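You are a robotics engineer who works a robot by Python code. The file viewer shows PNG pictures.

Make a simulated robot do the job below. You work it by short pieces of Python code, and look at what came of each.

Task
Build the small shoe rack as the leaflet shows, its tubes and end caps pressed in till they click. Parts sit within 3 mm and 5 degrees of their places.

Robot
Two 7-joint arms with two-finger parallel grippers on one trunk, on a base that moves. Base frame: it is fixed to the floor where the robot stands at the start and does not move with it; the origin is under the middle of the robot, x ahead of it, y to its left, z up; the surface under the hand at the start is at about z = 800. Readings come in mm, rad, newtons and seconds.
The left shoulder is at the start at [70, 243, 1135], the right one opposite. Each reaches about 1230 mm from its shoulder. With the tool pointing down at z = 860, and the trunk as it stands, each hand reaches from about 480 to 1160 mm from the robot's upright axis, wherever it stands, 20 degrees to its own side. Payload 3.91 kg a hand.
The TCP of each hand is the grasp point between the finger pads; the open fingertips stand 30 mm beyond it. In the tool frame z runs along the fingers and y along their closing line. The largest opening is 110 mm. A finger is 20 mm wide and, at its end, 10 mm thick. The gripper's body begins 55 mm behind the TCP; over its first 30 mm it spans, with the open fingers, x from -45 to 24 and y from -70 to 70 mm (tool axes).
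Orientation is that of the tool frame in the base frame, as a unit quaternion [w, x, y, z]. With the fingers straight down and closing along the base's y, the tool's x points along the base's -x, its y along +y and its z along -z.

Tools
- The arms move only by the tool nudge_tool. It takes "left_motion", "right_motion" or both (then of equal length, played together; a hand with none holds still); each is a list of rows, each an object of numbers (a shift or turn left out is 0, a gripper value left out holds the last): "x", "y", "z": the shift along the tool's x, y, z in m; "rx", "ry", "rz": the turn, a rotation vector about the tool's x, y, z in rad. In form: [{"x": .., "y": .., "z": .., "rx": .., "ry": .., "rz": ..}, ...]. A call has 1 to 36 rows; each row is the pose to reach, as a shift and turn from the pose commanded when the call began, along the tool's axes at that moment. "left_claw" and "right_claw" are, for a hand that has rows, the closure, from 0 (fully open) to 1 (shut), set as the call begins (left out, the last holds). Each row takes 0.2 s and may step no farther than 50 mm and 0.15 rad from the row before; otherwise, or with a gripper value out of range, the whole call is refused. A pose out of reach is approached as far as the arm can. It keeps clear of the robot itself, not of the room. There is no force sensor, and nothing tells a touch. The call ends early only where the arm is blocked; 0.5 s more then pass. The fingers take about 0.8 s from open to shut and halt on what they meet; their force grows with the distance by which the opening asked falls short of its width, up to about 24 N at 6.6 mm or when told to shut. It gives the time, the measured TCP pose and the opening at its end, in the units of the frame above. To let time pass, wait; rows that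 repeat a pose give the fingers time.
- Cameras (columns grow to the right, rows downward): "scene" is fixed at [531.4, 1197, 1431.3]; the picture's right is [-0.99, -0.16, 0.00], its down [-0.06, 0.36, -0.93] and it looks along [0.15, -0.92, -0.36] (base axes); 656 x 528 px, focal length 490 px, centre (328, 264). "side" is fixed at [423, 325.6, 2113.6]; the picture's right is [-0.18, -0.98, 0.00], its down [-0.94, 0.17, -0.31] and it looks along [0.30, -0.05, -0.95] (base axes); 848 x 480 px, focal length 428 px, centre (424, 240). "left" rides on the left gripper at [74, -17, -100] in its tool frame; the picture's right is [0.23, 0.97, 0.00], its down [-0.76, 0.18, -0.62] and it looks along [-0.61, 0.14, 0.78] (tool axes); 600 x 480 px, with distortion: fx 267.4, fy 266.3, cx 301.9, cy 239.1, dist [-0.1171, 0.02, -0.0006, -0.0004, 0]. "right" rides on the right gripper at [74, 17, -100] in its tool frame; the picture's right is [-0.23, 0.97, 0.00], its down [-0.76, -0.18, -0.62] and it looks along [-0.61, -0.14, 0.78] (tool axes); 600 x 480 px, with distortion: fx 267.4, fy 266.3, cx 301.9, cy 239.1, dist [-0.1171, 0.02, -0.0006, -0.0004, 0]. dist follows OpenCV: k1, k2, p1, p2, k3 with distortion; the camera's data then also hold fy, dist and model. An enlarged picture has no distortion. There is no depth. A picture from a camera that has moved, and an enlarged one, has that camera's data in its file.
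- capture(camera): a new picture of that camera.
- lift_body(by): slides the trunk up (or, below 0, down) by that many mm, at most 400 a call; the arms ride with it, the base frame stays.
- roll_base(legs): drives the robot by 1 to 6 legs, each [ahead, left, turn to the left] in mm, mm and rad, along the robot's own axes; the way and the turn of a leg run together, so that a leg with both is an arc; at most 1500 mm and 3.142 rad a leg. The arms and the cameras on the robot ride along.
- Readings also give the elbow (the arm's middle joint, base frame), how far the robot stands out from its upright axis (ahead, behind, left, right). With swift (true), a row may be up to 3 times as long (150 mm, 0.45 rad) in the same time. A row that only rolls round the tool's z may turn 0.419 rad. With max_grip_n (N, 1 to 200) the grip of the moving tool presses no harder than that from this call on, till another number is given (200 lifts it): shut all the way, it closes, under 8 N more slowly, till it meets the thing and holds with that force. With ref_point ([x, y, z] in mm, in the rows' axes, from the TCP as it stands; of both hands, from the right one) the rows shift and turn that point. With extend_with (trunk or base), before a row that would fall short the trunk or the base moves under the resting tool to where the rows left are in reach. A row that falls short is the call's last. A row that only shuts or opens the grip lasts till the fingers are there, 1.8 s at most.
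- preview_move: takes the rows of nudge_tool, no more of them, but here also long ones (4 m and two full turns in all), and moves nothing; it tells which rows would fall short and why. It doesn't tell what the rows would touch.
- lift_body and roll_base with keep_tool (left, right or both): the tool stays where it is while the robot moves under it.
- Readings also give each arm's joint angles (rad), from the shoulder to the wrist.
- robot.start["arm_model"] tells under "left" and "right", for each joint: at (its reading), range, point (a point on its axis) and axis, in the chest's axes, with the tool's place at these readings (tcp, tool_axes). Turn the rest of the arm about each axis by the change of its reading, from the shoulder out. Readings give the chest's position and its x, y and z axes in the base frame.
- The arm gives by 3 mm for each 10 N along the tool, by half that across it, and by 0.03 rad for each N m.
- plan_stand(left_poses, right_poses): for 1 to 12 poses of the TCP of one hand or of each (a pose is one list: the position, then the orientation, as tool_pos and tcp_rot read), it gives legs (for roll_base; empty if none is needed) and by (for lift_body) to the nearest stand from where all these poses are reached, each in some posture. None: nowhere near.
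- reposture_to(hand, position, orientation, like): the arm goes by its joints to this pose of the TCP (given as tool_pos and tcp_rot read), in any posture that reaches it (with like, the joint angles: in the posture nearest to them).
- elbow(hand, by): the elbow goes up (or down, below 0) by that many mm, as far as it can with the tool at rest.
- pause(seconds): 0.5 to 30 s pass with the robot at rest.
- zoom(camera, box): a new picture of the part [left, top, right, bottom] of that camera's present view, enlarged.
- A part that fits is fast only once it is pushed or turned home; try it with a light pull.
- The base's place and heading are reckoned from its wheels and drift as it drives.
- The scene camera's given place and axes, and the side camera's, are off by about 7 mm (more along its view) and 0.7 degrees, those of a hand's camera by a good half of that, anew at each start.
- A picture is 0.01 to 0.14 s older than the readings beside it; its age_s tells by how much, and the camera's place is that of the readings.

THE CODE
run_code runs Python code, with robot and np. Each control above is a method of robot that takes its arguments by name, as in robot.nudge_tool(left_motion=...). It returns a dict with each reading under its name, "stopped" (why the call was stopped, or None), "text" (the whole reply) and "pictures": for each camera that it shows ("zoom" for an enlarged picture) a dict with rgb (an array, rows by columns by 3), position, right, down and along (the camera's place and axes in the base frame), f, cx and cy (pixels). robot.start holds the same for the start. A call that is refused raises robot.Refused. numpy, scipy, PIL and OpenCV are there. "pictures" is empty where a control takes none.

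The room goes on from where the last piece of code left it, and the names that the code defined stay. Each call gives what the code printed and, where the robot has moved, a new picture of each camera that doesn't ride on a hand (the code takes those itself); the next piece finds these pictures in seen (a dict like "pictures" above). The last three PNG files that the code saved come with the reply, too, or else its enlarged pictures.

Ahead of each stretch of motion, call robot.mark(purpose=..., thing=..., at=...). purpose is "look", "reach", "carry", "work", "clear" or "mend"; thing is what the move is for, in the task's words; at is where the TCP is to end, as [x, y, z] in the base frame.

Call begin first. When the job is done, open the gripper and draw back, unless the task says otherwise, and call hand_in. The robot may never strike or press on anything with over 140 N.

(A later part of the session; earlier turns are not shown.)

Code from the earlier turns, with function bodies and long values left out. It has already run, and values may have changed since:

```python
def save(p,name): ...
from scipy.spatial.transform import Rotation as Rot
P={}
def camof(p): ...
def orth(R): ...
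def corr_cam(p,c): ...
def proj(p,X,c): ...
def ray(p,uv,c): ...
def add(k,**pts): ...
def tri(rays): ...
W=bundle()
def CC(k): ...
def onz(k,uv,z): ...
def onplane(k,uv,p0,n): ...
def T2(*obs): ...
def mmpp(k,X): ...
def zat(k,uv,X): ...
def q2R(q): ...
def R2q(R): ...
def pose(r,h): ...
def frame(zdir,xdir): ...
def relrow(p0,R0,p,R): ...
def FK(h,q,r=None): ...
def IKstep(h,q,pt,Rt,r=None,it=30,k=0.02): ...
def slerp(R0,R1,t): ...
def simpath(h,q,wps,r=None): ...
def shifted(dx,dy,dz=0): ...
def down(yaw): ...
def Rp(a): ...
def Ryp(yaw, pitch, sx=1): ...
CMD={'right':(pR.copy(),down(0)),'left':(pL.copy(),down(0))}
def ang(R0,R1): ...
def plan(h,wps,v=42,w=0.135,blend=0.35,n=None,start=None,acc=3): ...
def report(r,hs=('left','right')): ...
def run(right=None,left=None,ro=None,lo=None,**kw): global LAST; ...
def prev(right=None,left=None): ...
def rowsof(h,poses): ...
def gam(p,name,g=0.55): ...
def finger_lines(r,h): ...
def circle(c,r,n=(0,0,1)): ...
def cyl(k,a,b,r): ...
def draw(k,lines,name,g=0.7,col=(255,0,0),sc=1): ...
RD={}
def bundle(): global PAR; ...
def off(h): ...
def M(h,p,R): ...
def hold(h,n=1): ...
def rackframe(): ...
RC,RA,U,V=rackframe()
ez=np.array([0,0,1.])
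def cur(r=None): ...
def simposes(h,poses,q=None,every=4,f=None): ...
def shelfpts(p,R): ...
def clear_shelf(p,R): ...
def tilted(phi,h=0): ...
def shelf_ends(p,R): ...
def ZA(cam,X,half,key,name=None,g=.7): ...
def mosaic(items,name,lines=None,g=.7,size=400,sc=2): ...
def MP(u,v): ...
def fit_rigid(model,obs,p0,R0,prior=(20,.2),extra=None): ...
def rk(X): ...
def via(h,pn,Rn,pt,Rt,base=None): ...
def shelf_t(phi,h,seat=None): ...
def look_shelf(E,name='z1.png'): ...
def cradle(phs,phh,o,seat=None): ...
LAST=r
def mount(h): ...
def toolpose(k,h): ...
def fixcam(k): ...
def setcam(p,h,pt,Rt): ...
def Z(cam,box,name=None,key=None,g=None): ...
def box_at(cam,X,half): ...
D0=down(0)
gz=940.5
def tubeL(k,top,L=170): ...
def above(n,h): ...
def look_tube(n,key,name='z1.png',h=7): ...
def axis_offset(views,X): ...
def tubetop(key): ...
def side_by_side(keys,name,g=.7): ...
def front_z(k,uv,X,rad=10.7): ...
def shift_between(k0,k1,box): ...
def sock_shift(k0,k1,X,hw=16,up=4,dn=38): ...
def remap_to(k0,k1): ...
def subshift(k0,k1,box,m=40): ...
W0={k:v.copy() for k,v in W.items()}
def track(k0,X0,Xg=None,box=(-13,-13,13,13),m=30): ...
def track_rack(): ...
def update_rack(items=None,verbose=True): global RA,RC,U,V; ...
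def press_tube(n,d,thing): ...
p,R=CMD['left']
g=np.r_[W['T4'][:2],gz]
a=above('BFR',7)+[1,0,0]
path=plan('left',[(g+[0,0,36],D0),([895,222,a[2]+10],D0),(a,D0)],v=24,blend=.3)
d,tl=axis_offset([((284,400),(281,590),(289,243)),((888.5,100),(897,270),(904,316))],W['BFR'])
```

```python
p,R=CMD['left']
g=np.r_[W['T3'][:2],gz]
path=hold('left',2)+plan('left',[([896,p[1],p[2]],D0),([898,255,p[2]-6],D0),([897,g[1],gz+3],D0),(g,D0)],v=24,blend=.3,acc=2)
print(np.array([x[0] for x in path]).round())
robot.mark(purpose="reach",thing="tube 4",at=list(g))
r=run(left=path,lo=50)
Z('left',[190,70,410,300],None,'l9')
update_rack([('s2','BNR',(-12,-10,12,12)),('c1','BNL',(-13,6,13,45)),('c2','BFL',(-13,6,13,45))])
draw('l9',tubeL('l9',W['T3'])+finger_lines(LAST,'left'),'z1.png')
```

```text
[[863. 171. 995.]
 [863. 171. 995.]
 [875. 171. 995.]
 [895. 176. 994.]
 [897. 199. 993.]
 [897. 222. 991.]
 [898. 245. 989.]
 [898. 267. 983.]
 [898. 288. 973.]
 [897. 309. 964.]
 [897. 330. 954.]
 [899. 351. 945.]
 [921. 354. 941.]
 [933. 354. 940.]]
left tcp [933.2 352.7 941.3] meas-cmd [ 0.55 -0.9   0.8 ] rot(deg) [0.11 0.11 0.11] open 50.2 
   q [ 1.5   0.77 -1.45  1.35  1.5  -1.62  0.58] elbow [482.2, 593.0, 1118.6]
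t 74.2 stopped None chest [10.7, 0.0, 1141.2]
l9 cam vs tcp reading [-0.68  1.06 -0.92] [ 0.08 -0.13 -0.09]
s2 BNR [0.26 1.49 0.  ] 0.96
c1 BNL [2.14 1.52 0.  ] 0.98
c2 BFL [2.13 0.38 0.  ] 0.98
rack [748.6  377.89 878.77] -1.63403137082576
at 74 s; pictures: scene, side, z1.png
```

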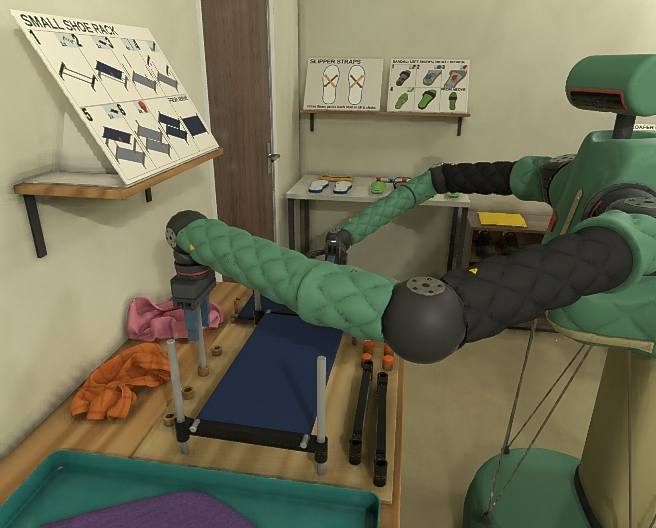

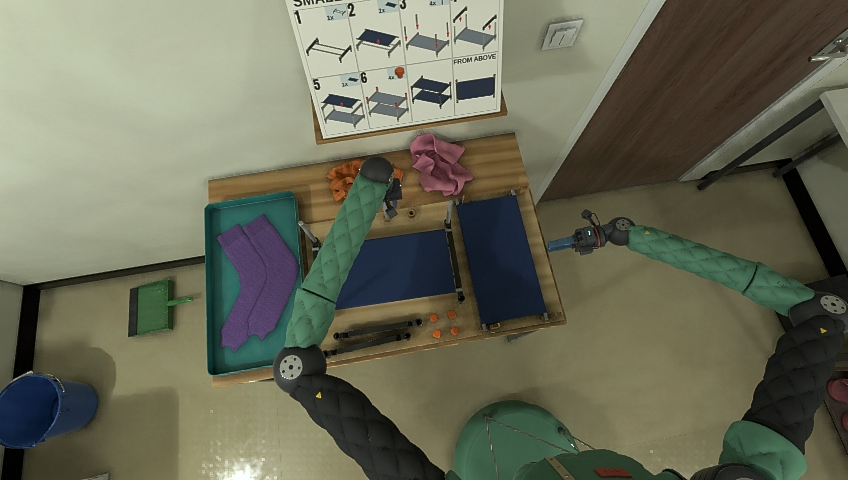

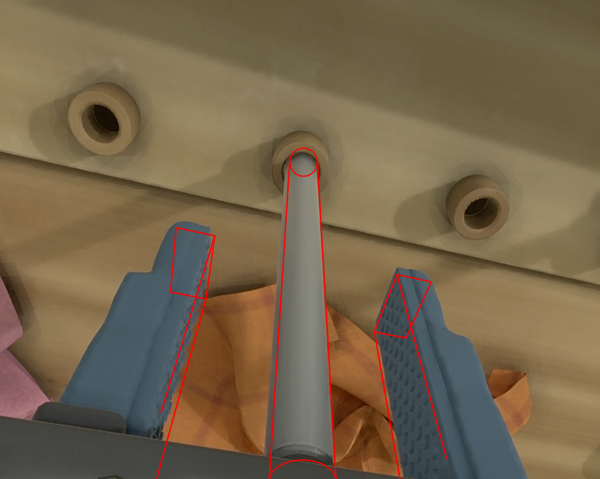

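```python
robot.mark(purpose="reach",thing="tube 4",at=list(g))
r=run(left=hold('left',2),lo=0)
a=above('BNR',7)+[0.5,0,0]
path=plan('left',[(g+[0,0,36],D0),([895,335,a[2]+4],D0),(a+[25,14,10],D0),(a,D0)],v=32,blend=.3)
print(np.array([x[0] for x in path]).round())
robot.mark(purpose="carry",thing="tube 4",at=list(a))
r=run(left=path)
look_tube('BNR','t4')
```

```text
left tcp [933.  352.9 940.9] meas-cmd [ 0.35 -0.7   0.4 ] rot(deg) [0.23 0.23 0.  ] open 12.3 
   q [ 1.5   0.77 -1.45  1.35  1.5  -1.62  0.57] elbow [482.5, 591.5, 1118.5]
t 75.2 stopped None chest [10.6, -0.1, 1141.3]
[[ 933.  354.  951.]
 [ 932.  353.  972.]
 [ 915.  345.  997.]
 [ 894.  334. 1018.]
 [ 868.  319. 1022.]
 [ 840.  303. 1023.]
 [ 813.  287. 1024.]
 [ 786.  271. 1024.]
 [ 758.  255. 1025.]
 [ 731.  239. 1026.]
 [ 704.  223. 1026.]
 [ 676.  207. 1027.]
 [ 649.  191. 1027.]
 [ 631.  181. 1021.]
 [ 623.  176. 1018.]]
left tcp [ 622.1  175.7 1017.3] meas-cmd [-0.68 -0.63 -0.49] rot(deg) [0.23 0.23 0.11] open 12.3 
   q [ 1.54  0.89 -1.39  2.17  1.64 -1.71  1.29] elbow [437.3, 641.3, 1140.4]
t 79.1 stopped None chest [9.9, -0.7, 1142.7]
lt4 cam vs tcp reading [-0.34 -0.46  1.07] [-0.11 -0.1  -0.09]
at 79 s; pictures: scene, side, z1.png
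```

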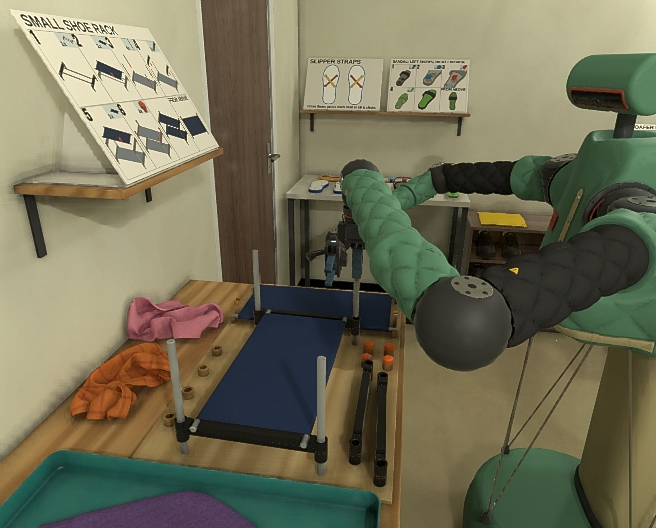

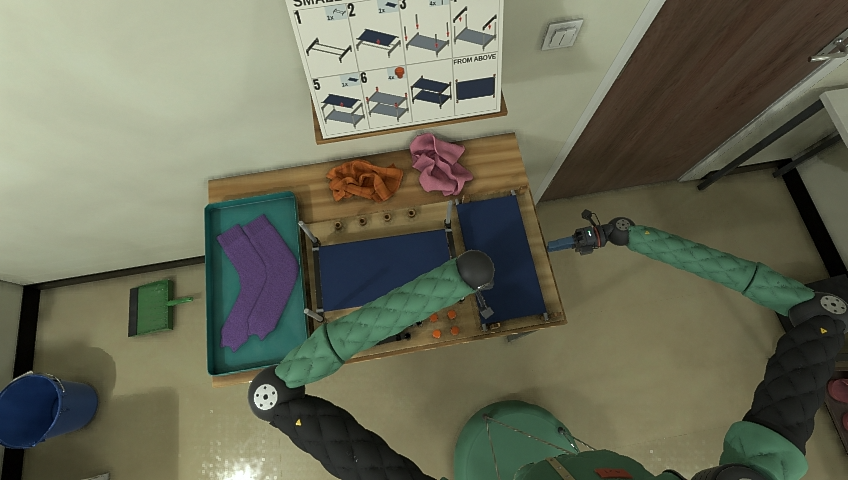

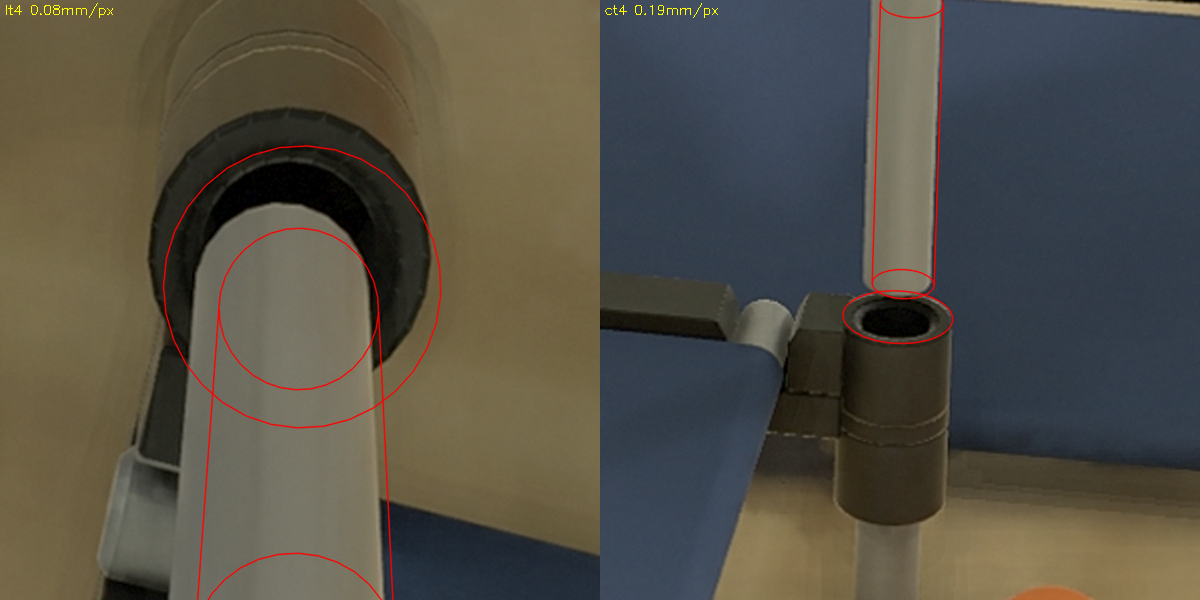

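```python
d,tl=axis_offset([((280.5,400),(277.5,590),(290,249)),((905,30),(898,270),(897,318))],W['BNR']); print(d,tl)
assert np.abs(d).max()<2.5
press_tube('BNR',d,'tube 4')
```

```text
[-0.13  0.53] [0.27 0.01]
left tcp [622.3 176.8 990.4] meas-cmd [-0.36 -0.06  7.61] rot(deg) [0.11 0.   0.11] open 12.5 
   q [ 1.5   0.9  -1.4   2.18  1.59 -1.69  1.28] elbow [435.1, 640.9, 1124.7]
t 81.2 stopped None chest [8.8, -0.5, 1143.1]
lpa cam vs tcp reading [ 0.44 -1.5   1.01] [ 0.04  0.03 -0.09]
pressed: tube bottom z 858.2040556084054 socket floor 860.7853458626114
left tcp [623.1 177.6 994. ] meas-cmd [ 0.44  0.74 -0.79] rot(deg) [-0.23  0.34  0.  ] open 12.3 
   q [ 1.51  0.9  -1.4   2.18  1.61 -1.69  1.28] elbow [437.2, 642.6, 1128.4]
t 82.3 stopped None chest [10.5, 0.5, 1143.4]
lpb cam vs tcp reading [-0.94 -0.33  1.48] [ 0.04  0.09 -0.08]
pull: hand rose against socket by mm -0.0506126506317065 0.99 tube in hand px (array([1.16, 0.93]), 0.99)
at 82 s; pictures: scene, side, z1.png
```

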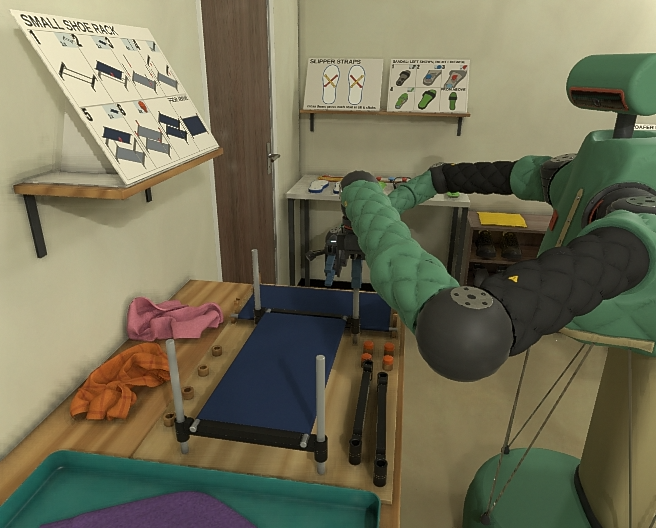

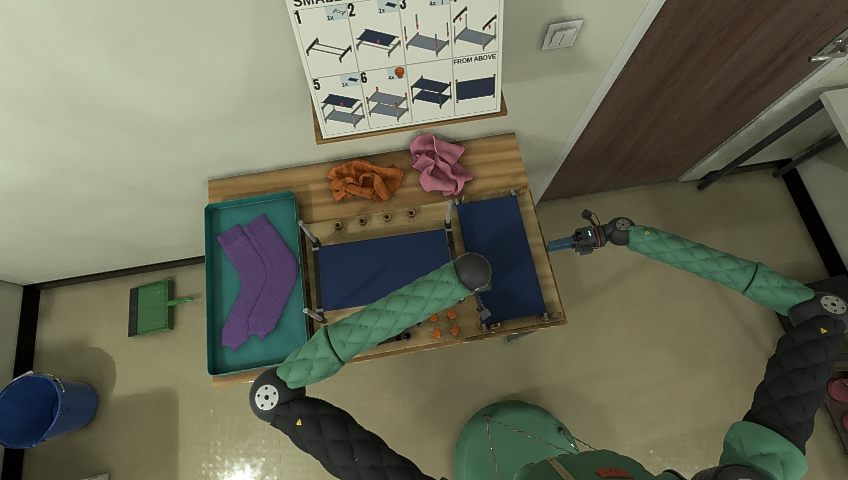

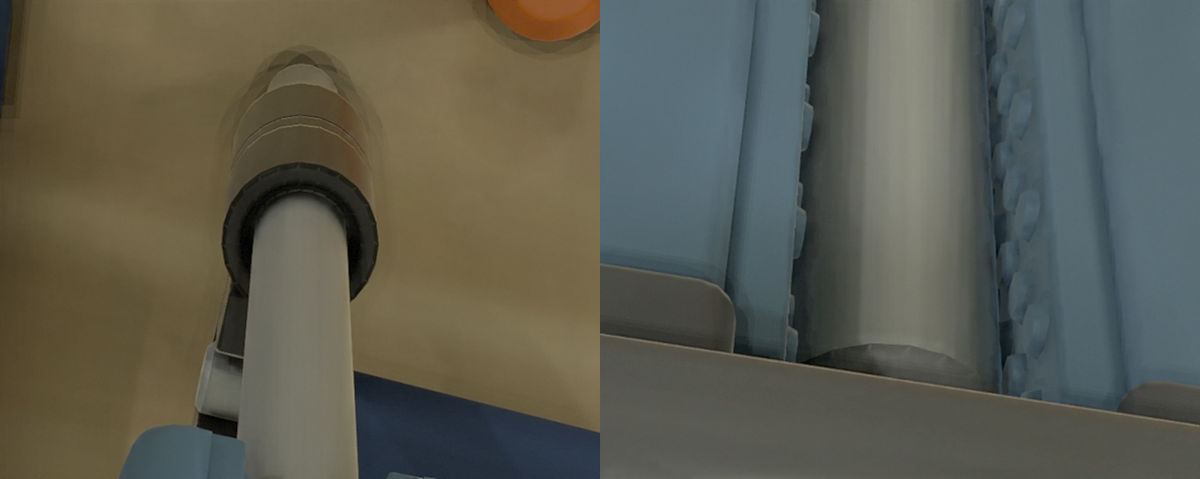

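```python
p,R=CMD['left']
def barinfo(a,b):
    d=W[a]-W[b]; return (W[a]+W[b])/2,np.arctan2(d[1],d[0])
cA,yA=barinfo('AL','AR'); cB,yB=barinfo('BL','BR'); print(cA,np.degrees(yA),cB,np.degrees(yB))
for n,k in [('AR','s2'),('BR','s2'),('AL','c1'),('BL','c1')]: print(n,track(k,W0[n],box=(-12,-12,12,12)))
g=np.r_[cA[:2],856.]
path=hold('left',2)+plan('left',[(p+[-40,0,0],D0),([578,310,980],down(.7)),(g+[0,0,62],down(yA)),(g+[0,0,28],down(yA))],v=32,blend=.3,acc=2)
print(np.array([x[0] for x in path]).round()); prev(left=path); simposes('left',path)
robot.mark(purpose="reach",thing="side bar 1",at=list(g))
r=run(left=path,lo=27)
def barL(k,a,b):
    u=(a-b)/np.linalg.norm(a-b); v=np.cross(ez,u); v/=np.linalg.norm(v)
    return [circle(a,10.7),circle(b,10.7)]+[[a-u*34+s*8*v+(b-a+u*68)*t for t in np.linspace(0,1,12)] for s in (1,-1)]
Z('left',[150,0,450,300],None,'l9')
draw('l9',barL('l9',W['AL'],W['AR'])+barL('l9',W['BL'],W['BR'])+finger_lines(LAST,'left'),'z1.png',sc=2)
```

```text
[581.23 430.03 848.42] 89.64477070577624 [542.55 469.27 848.41] 92.33770249318952
AR (array([-8.21, -2.76,  0.  ]), 0.55)
BR (array([-0.12, -0.  ,  0.  ]), 0.97)
AL (array([0.04, 0.02, 0.  ]), 0.92)
BL (array([0.02, 0.01, 0.  ]), 0.98)
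[[623. 177. 995.]
 [623. 177. 995.]
 [607. 177. 995.]
 [582. 186. 994.]
 [581. 211. 991.]
 [581. 236. 988.]
 [580. 261. 985.]
 [579. 286. 982.]
 [579. 308. 977.]
 [579. 329. 970.]
 [579. 347. 961.]
 [579. 366. 951.]
 [580. 384. 942.]
 [580. 402. 932.]
 [581. 420. 923.]
 [581. 430. 900.]
 [581. 430. 884.]]
every row is in reach
0 [623. 177. 995.] [ 1.52  0.9  -1.41  2.18  1.61 -1.68  1.28] 0.0 [ 447.  642. 1129.] 
4 [581. 211. 991.] [ 1.56  1.   -1.47  2.28  1.63 -1.64  1.46] 0.0 [ 404.  678. 1143.] 
8 [579. 308. 977.] [ 1.57  1.2  -1.51  2.28  1.61 -1.61  1.79] 0.0 [ 313.  732. 1145.] 
12 [580. 384. 942.] [ 1.52  1.33 -1.54  2.25  1.55 -1.56  2.15] 0.0 [ 247.  758. 1137.] 
16 [581. 430. 884.] [ 1.44  1.39 -1.57  2.2   1.48 -1.47  2.38] 0.0 [ 215.  767. 1125.] 
left tcp [580.6 430.5 883.6] meas-cmd [-0.63  0.47 -0.4 ] rot(deg) [-0.08 -0.24  0.19] open 27.1 
   q [ 1.3   1.38 -1.42  2.2   1.45 -1.5   2.38] elbow [205.9, 766.2, 1118.1]
t 87.2 stopped None chest [9.6, 1.0, 1149.1]
l9 cam vs tcp reading [-1.24  1.35  1.84] [ 0.06  0.13 -0.11]
at 87 s; pictures: scene, side, z1.png
```

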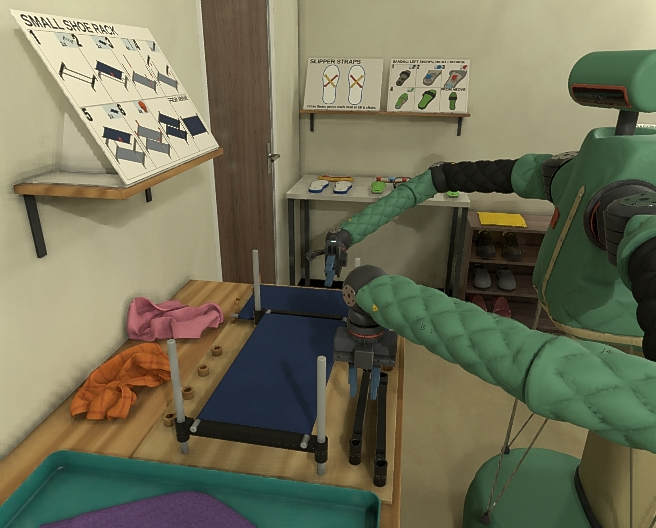

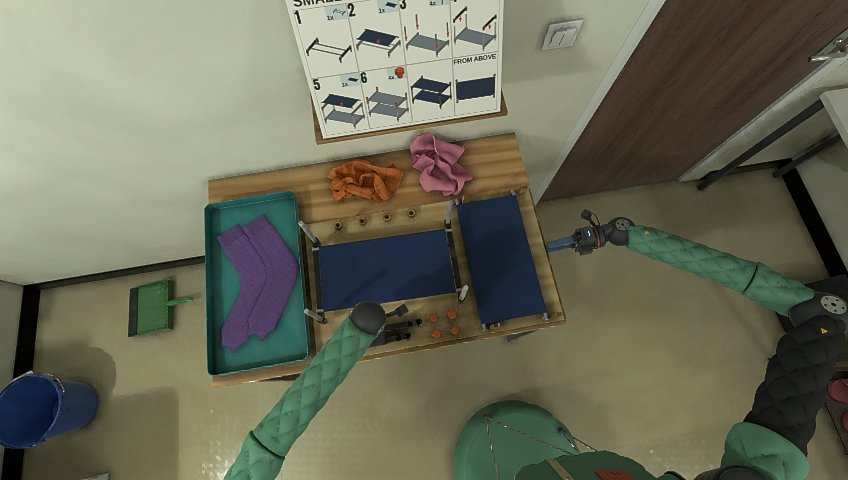

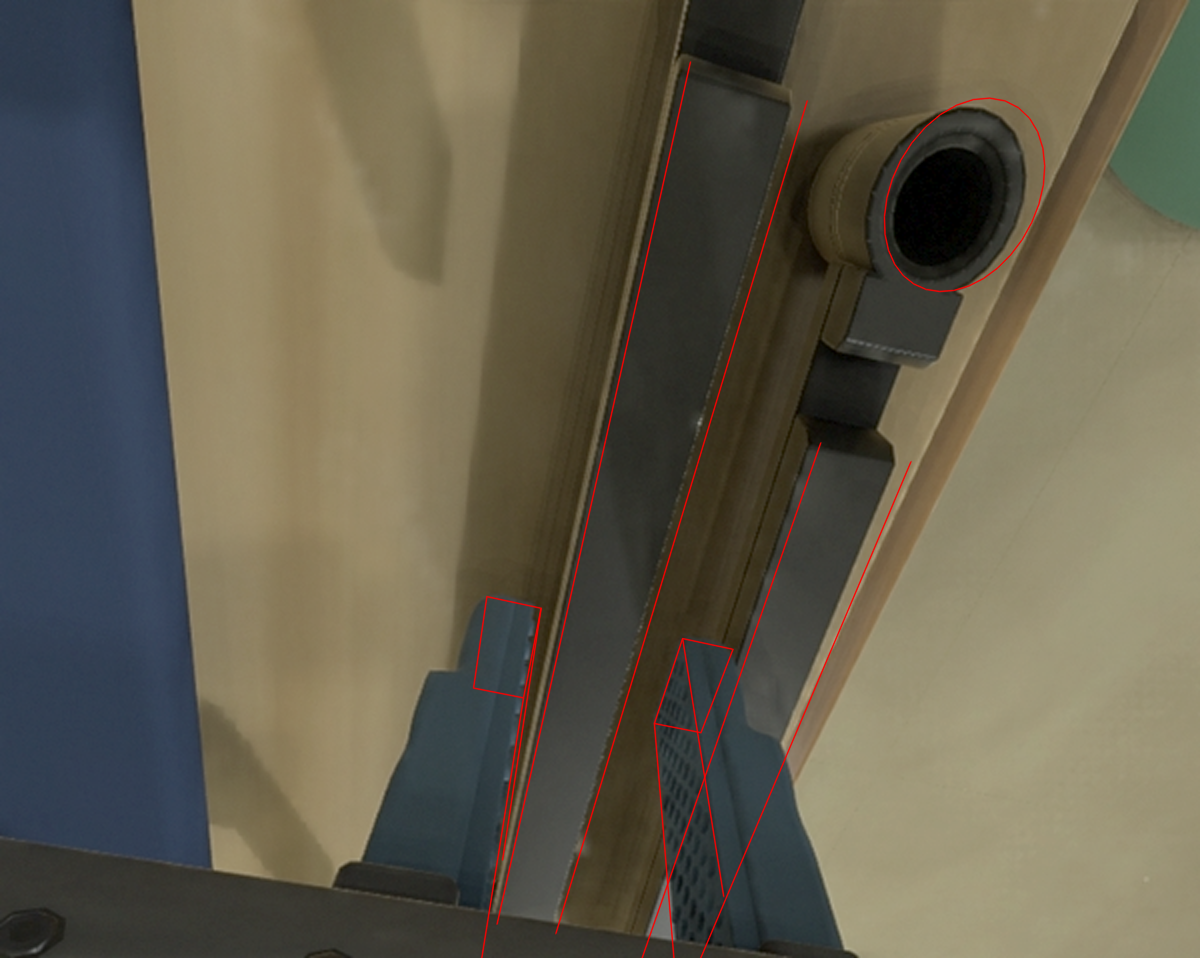

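```python
update_rack([('s2','BNR',(-12,-10,12,12)),('c1','BNL',(-13,6,13,45)),('c2','BFL',(-13,6,13,45)),('c3','BNR',(-13,6,13,45)),('c4','BFR',(-13,6,13,45))])
TT={n:W['B'+n]+152*ez for n in ['FL','FR','NL','NR']}
for n in TT: ZA('side',TT[n],70,'s_'+n); ZA('scene',TT[n],54,'c_'+n)
L=lambda k:[circle(TT[n],6.5) for n in TT]
mosaic([('s_FL',TT['FL']),('s_FR',TT['FR']),('s_NL',TT['NL']),('s_NR',TT['NR']),('c_FL',TT['FL']),('c_FR',TT['FR']),('c_NL',TT['NL']),('c_NR',TT['NR'])],'z1.png',L,size=300,sc=3)
```

```text
s2 BNR [-8.85 10.6   0.  ] 0.49
c1 BNL [1.88 1.46 0.  ] 0.98
c2 BFL [1.86 0.45 0.  ] 0.99
c3 BNR [-11.63  -3.15   0.  ] 0.4
c4 BFR [15.89  1.07  0.  ] 0.73
rack [748.41 377.92 878.77] -1.6116238957885023
at 87 s; pictures: z1.png
```

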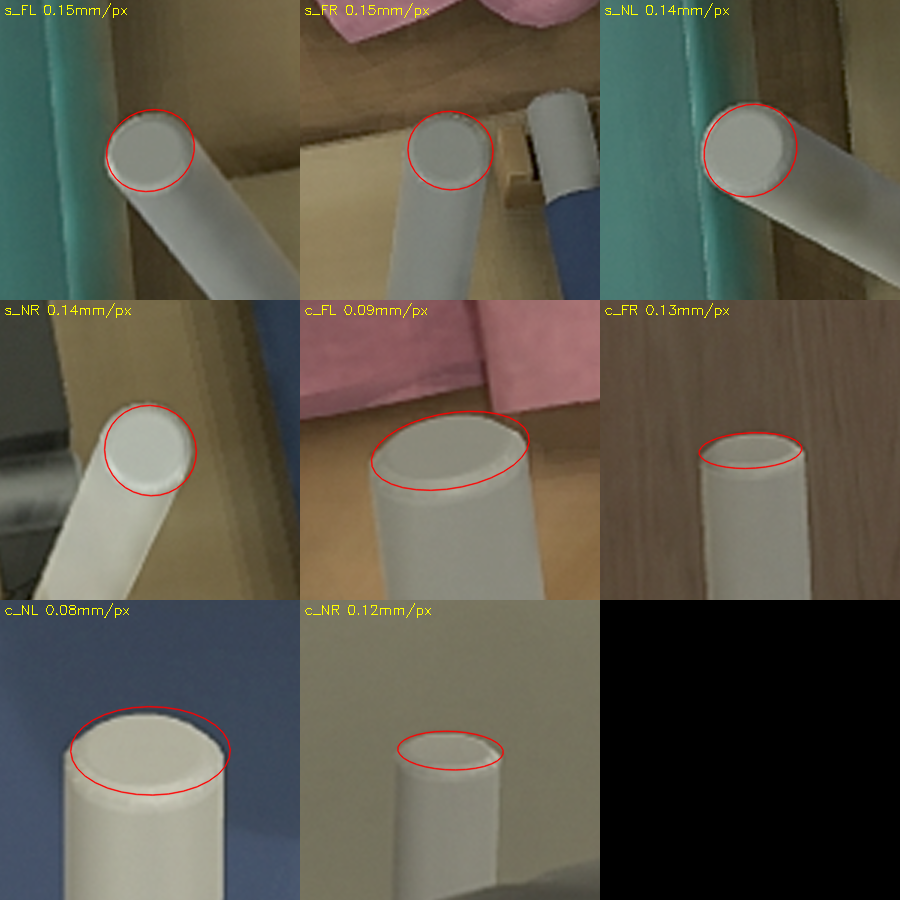

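```python
g=np.r_[cA[:2],856.]+[.6,0,0]
robot.mark(purpose="reach",thing="side bar 1",at=list(g))
r=run(left=plan('left',[(g,down(yA))],v=14,acc=2))
r=run(left=hold('left',2),lo=0)
ZA('left',cA,150,'lbA')
BH=47.6
def bar_t(side,h): return (TT['F'+side]+TT['N'+side])/2+(BH+h)*ez
a=bar_t('R',7); Rb=down(RA)
path=plan('left',[(g+[0,0,85],down(yA)),([680,340,1070],down(.55)),(a+[-8,45,12],down(RA+.08)),(a,Rb)],v=32,w=.12,blend=.35)
def clear_bar(p,R):
    X=p+np.array([[x,0,z] for x in np.linspace(-120,120,25) for z in (8,47.6)])@R.T; d=1e9
    for t in TT.values():
        D=X-t; d=min(d,np.sqrt(np.maximum(np.hypot(D[:,0],D[:,1])-17.5,0)**2+np.maximum(D[:,2],0)**2).min())
    return round(d)
simposes('left',path,every=2,f=clear_bar)
robot.mark(purpose="carry",thing="side bar 1",at=list(a))
r=run(left=path)
def look_bar(side,name='z1.png'):
    pT,RT=pose(LAST,'left'); e={'N':pT+RT@[120,0,BH-40],'F':pT+RT@[-120,0,BH-40]}
    for n in e: ZA('side',e[n],70,'s_'+n); ZA('scene',e[n]-25*ez,54,'c_'+n)
    ZA('left',e['N']-30*ez,110,'l_N')
    L=lambda k: sum([[circle(e[n],10.7),circle(e[n]-40*ez,10.7)]+cyl(k,TT[n+side],TT[n+side]-30*ez,6.5) for n in e],[])
    mosaic([('c_F',e['F']-30*ez),('c_N',e['N']-30*ez),('s_F',e['F']),('s_N',e['N']),('l_N',e['N']-30*ez)],name,L)
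look_bar('R')
```

```text
left tcp [582.5 430.1 857. ] meas-cmd [0.67 0.07 1.  ] rot(deg) [-0.08 -0.24  0.19] open 27.1 
   q [ 1.26  1.37 -1.44  2.18  1.41 -1.46  2.38] elbow [205.3, 764.2, 1110.5]
t 88.6 stopped None chest [9.6, 0.9, 1149.1]
left tcp [582.7 429.7 857.3] meas-cmd [ 0.87 -0.33  1.3 ] rot(deg) [-0.08 -0.08  0.19] open 15.6 
   q [ 1.26  1.37 -1.44  2.18  1.42 -1.46  2.38] elbow [207.2, 765.4, 1109.0]
t 89.6 stopped None chest [9.7, 0.9, 1149.1]
lbA cam vs tcp reading [-0.97  1.48 -0.22] [-0.08  0.06 -0.07]
0 [582. 430. 866.] [ 1.26  1.38 -1.43  2.19  1.43 -1.47  2.38] 0.0 [ 215.  766. 1111.] 45
2 [582. 430. 918.] [ 1.32  1.39 -1.38  2.21  1.5  -1.55  2.38] 0.0 [ 213.  767. 1122.] 45
4 [599. 414. 964.] [ 1.38  1.34 -1.35  2.18  1.56 -1.63  2.22] 0.0 [ 239.  760. 1127.] 38
6 [622. 393. 994.] [ 1.44  1.27 -1.34  2.15  1.6  -1.68  2.02] 0.0 [ 274.  749. 1131.] 74
8 [ 645.  373. 1023.] [ 1.49  1.21 -1.34  2.1   1.63 -1.72  1.81] 0.0 [ 307.  735. 1139.] 96
10 [ 667.  351. 1053.] [ 1.55  1.14 -1.35  2.05  1.66 -1.75  1.6 ] 0.0 [ 340.  718. 1151.] 93
12 [ 691.  314. 1075.] [ 1.6   1.05 -1.37  2.    1.68 -1.77  1.41] 0.0 [ 380.  694. 1164.] 77
14 [ 716.  260. 1088.] [ 1.64  0.94 -1.41  1.94  1.7  -1.76  1.24] 0.0 [ 428.  657. 1180.] 44
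16 [ 737.  202. 1093.] [ 1.68  0.83 -1.44  1.88  1.71 -1.74  1.1 ] 0.0 [ 470.  616. 1194.] 16
18 [ 743.  173. 1085.] [ 1.69  0.78 -1.48  1.87  1.71 -1.71  1.07] 0.0 [ 487.  597. 1202.] 7
left tcp [ 743.1  174.7 1085.5] meas-cmd [0.46 1.85 0.13] rot(deg) [0.12 0.23 0.01] open 15.6 
   q [ 1.6   0.77 -1.36  1.87  1.66 -1.78  1.08] elbow [483.2, 593.6, 1172.4]
t 94.6 stopped None chest [11.2, 0.5, 1151.4]
l_N cam vs tcp reading [ 0.8  -0.67  1.34] [-0.   -0.08  0.  ]
at 95 s; pictures: scene, side, z1.png
```

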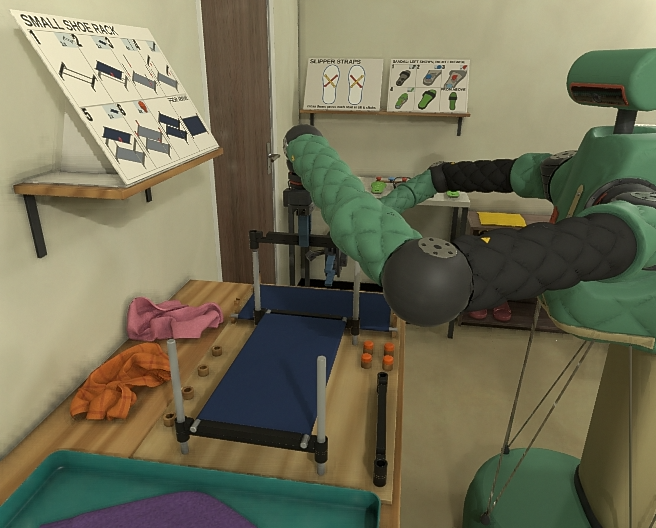

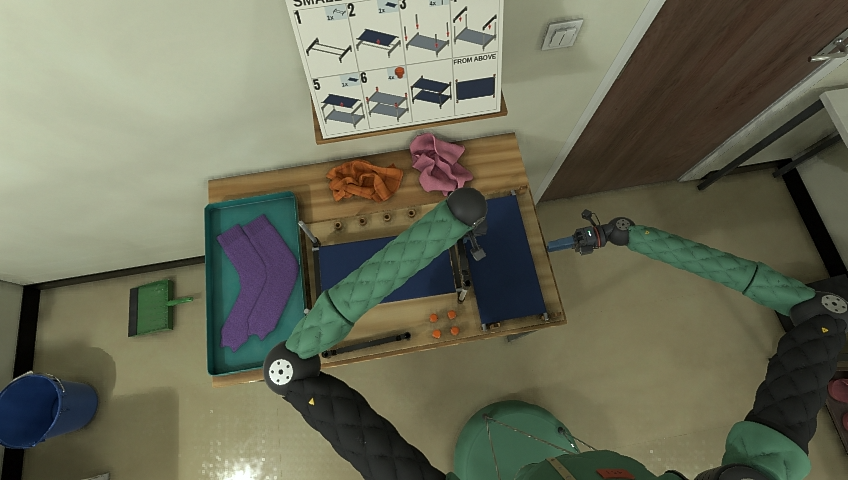

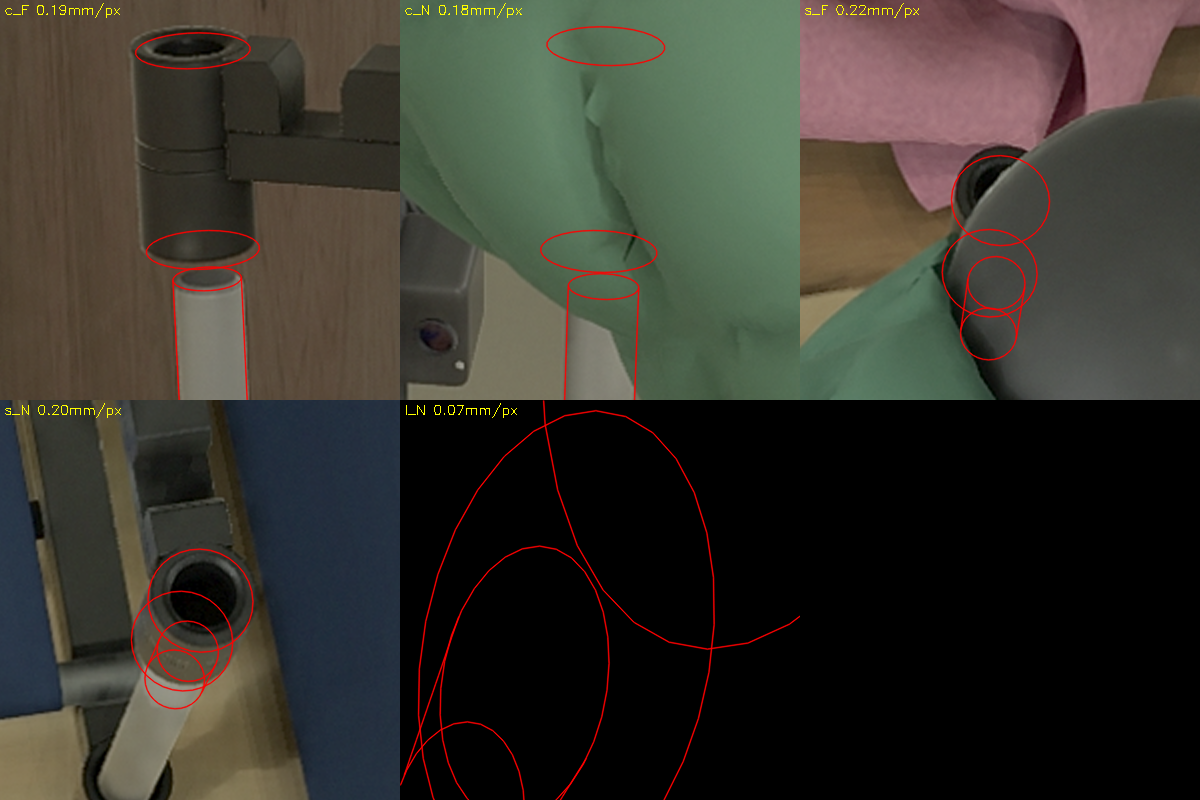

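```python
pT,RT=pose(LAST,'left'); e={'N':pT+RT@[120,0,BH-40],'F':pT+RT@[-120,0,BH-40]}
L=lambda k: sum([[circle(e[n],10.7),circle(e[n]-40*ez,10.7)]+cyl(k,TT[n+'R'],TT[n+'R']-30*ez,6.5) for n in e],[])
P['l10']=robot.capture(camera='left')['pictures']['left']; RD['l10']=LAST; fixcam('l10')
P['r14']=robot.capture(camera='right')['pictures']['right']; RD['r14']=LAST; fixcam('r14')
draw('l10',L('l10')[3*2:],'z1.png',sc=2); draw('r14',L('r14'),'z2.png',sc=2)
```

```text
r14 cam vs tcp reading [-0.31  0.14 -0.51] [ 0.06  0.01 -0.04]
at 95 s; pictures: z1.png, z2.png
```

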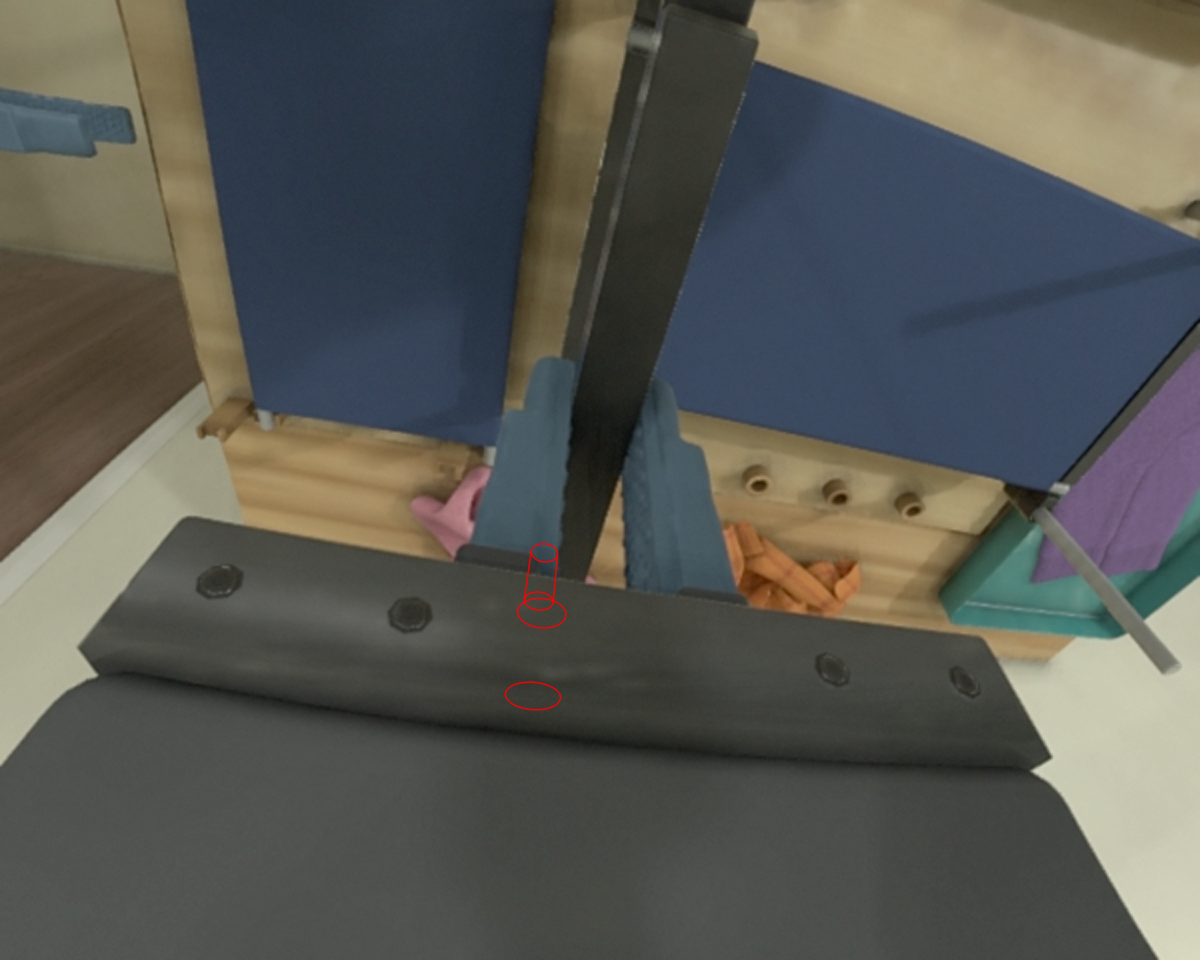

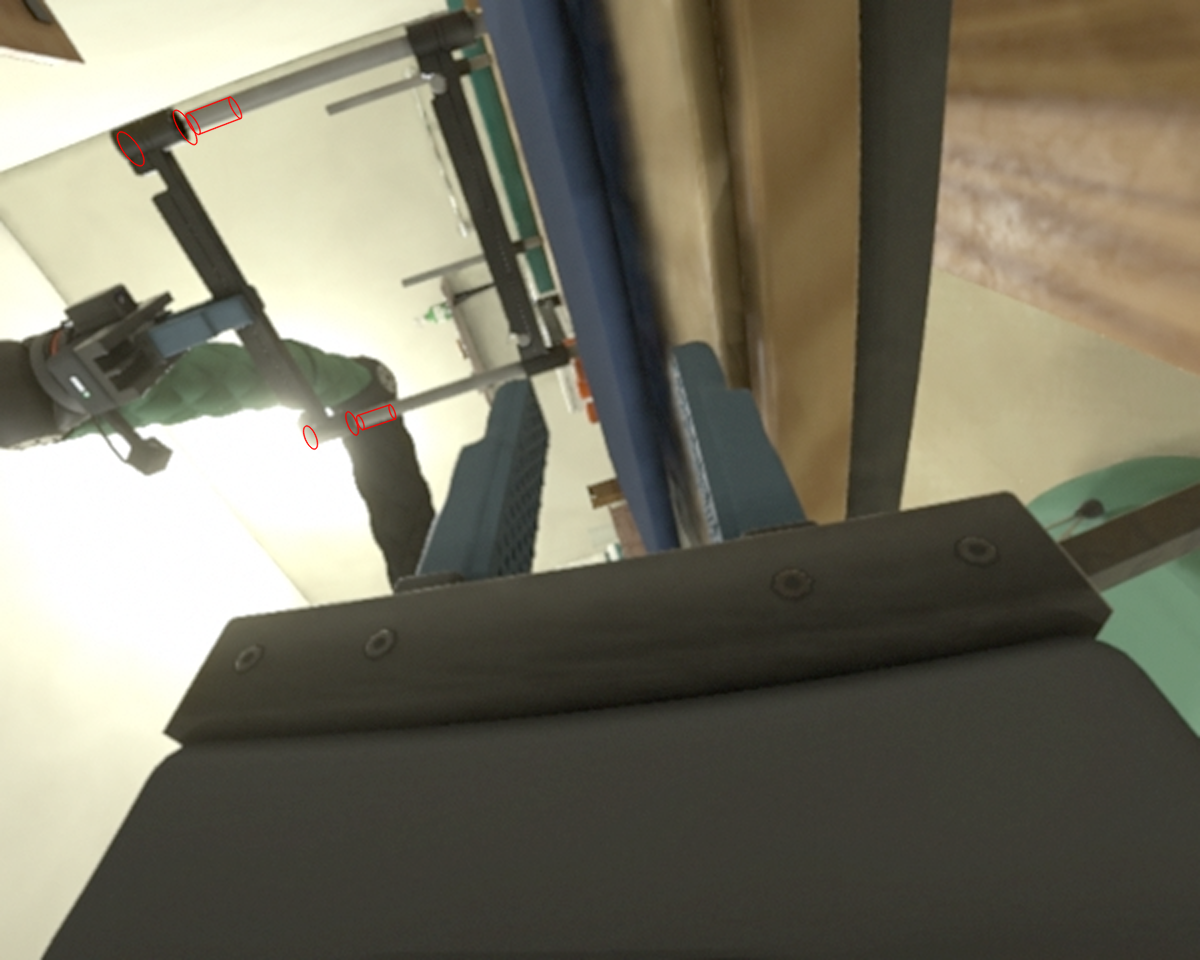

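```python
ZA('right',e['F']-35*ez,50,'r_F'); ZA('right',e['N']-35*ez,50,'r_N')
mosaic([('c_F',e['F']-30*ez),('r_F',e['F']-35*ez),('r_N',e['N']-35*ez),('s_F',e['F']),('s_N',e['N']-20*ez)],'z1.png',None,size=500,sc=2,g=.55)
```

```text
at 95 s; pictures: z1.png
```

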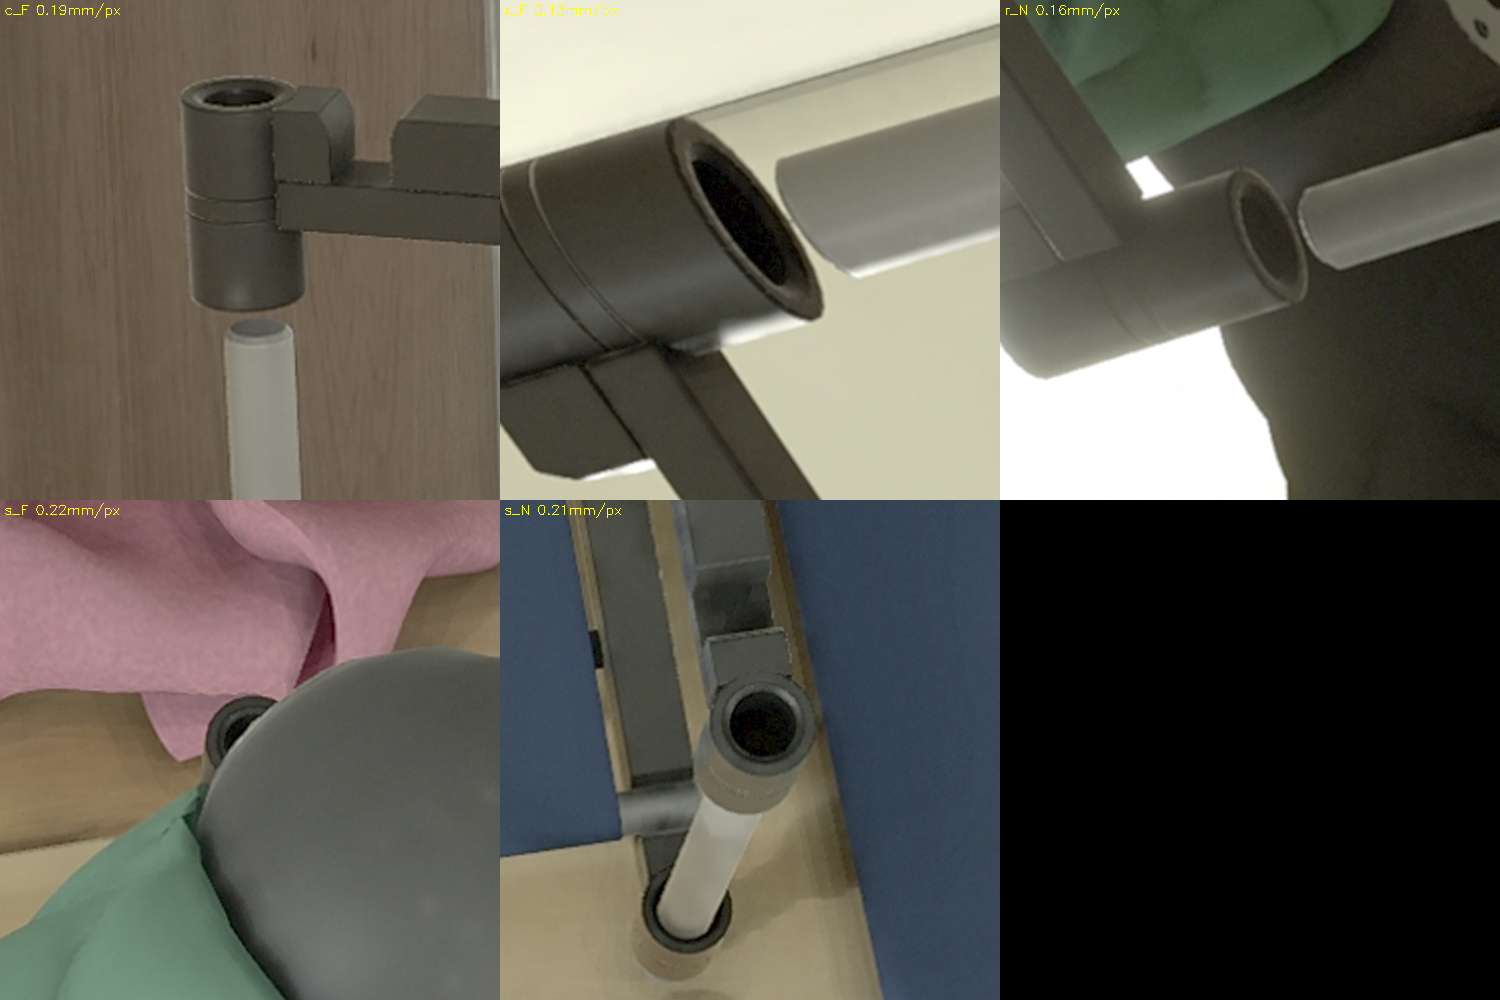

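```python
BM={'Nt':[120,0,BH-40],'Ft':[-120,0,BH-40],'Nb':[120,0,BH],'Fb':[-120,0,BH]}
def bias(uv,X):
    k,u=MP(*uv); return u-proj(P[k],X,CC(k))
def ob_(n,uv,b=0):
    k,u=MP(*uv); return (n,k,u-b)
bc=bias((258,329),TT['FR']); brF=bias((819,218),TT['FR']); brN=bias((1321,229),TT['NR']); print(bc,brF,brN)
ob=[ob_('Fb',(247,290),bc),ob_('Ft',(238,95),bc),ob_('Fb',(745,219),brF),ob_('Nb',(1268,235),brN),ob_('Nt',(762,725),np.array([-.7,-.3])),ob_('Ft',(253,743),np.array([-1.,0]))]
pb,Rb_=fit_rigid(BM,ob,pT,RT,prior=(5,.015))
for n,t in (('Nb','NR'),('Fb','FR')): print(n,pb+Rb_@np.array(BM[n])-TT[t])
print('rot',np.degrees(Rot.from_matrix(Rb_@down(RA).T).as_rotvec()))
```

```text
[0.67 0.32] [-4.67 -2.9 ] [-3.84 -3.62]
resid mm [ 0.53 -0.18  0.02 -0.43  0.64  0.26  0.19 -0.45  0.16 -0.68 -0.11 -0.42]
Nb [ 2.49 -1.03  6.87]
Fb [ 1.45 -0.68  7.81]
rot [-2.04 -0.16  0.04]
at 95 s; pictures: none, as the robot has not moved
```

```python
def flat(p,R): return [Rot.from_matrix(RT.T@R).as_rotvec()[0]/.003,Rot.from_matrix(RT.T@R).as_rotvec()[2]/.005]
pb,Rb_=fit_rigid(BM,ob,pT,RT,prior=(5,.015),extra=flat)
for n,t in (('Nb','NR'),('Fb','FR')): print(n,pb+Rb_@np.array(BM[n])-TT[t])
print('rot',np.degrees(Rot.from_matrix(Rb_@down(RA).T).as_rotvec()),'in tool',RT.T@(pb-pT))
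for n,k,uv in ob:
    X=pb+Rb_@np.array(BM[n]); print(n,k,(proj(P[k],X,CC(k))-uv)*mmpp(k,X))
```

```text
resid mm [ 0.23 -0.06  0.14 -0.8   1.02  0.5   0.07 -0.86  0.33 -0.69  0.07 -0.5   0.33 -0.04]
Nb [2.4  0.22 7.28]
Fb [1.37 0.55 8.14]
rot [-0.08 -0.2   0.04] in tool [-1.31 -1.36 -0.58]
Fb c_F [ 0.23 -0.06]
Ft c_F [ 0.14 -0.8 ]
Fb r_F [1.02 0.5 ]
Nb r_N [ 0.07 -0.86]
Nt s_N [ 0.33 -0.69]
Ft s_F [ 0.07 -0.5 ]
at 95 s; pictures: none, as the robot has not moved
```

```python
p,R=CMD['left']; p1=p+[-1.9,-.3,0]; R1_=Rot.from_rotvec([0,np.radians(.15),0]).as_matrix()@R
robot.mark(purpose="work",thing="side bar 1",at=list(p1-18*ez))
r=run(left=[(p1-x*ez,R1_) for x in (1,3.5,7,11,15,18)])
def look_barR(name='z1.png'):
    pT,RT=pose(LAST,'left'); e={'N':pT+RT@[120,0,BH-40],'F':pT+RT@[-120,0,BH-40]}
    ZA('scene',e['F']-25*ez,54,'c_F'); ZA('right',e['F']-35*ez,50,'r_F'); ZA('right',e['N']-35*ez,50,'r_N')
    seat={n:TT[n+'R']+22*ez for n in 'NF'}
    L=lambda k: sum([[circle(seat[n],10.7),circle(seat[n]-40*ez,10.7)] for n in e],[])
    mosaic([('c_F',seat['F']-20*ez),('r_F',seat['F']-20*ez),('r_N',seat['N']-20*ez)],name,L,size=500,g=.55)
look_barR()
```

```text
left tcp [ 741.7  172.2 1067.6] meas-cmd [ 0.96 -0.35  0.23] rot(deg) [ 0.12 -0.04  0.01] open 15.6 
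   q [ 1.58  0.78 -1.36  1.89  1.64 -1.77  1.08] elbow [483.1, 594.5, 1162.9]
t 96.3 stopped None chest [11.3, 0.4, 1151.4]
r_F cam vs tcp reading [-0.31  0.14 -0.6 ] [-0.02  0.01 -0.04]
at 96 s; pictures: scene, side, z1.png
```

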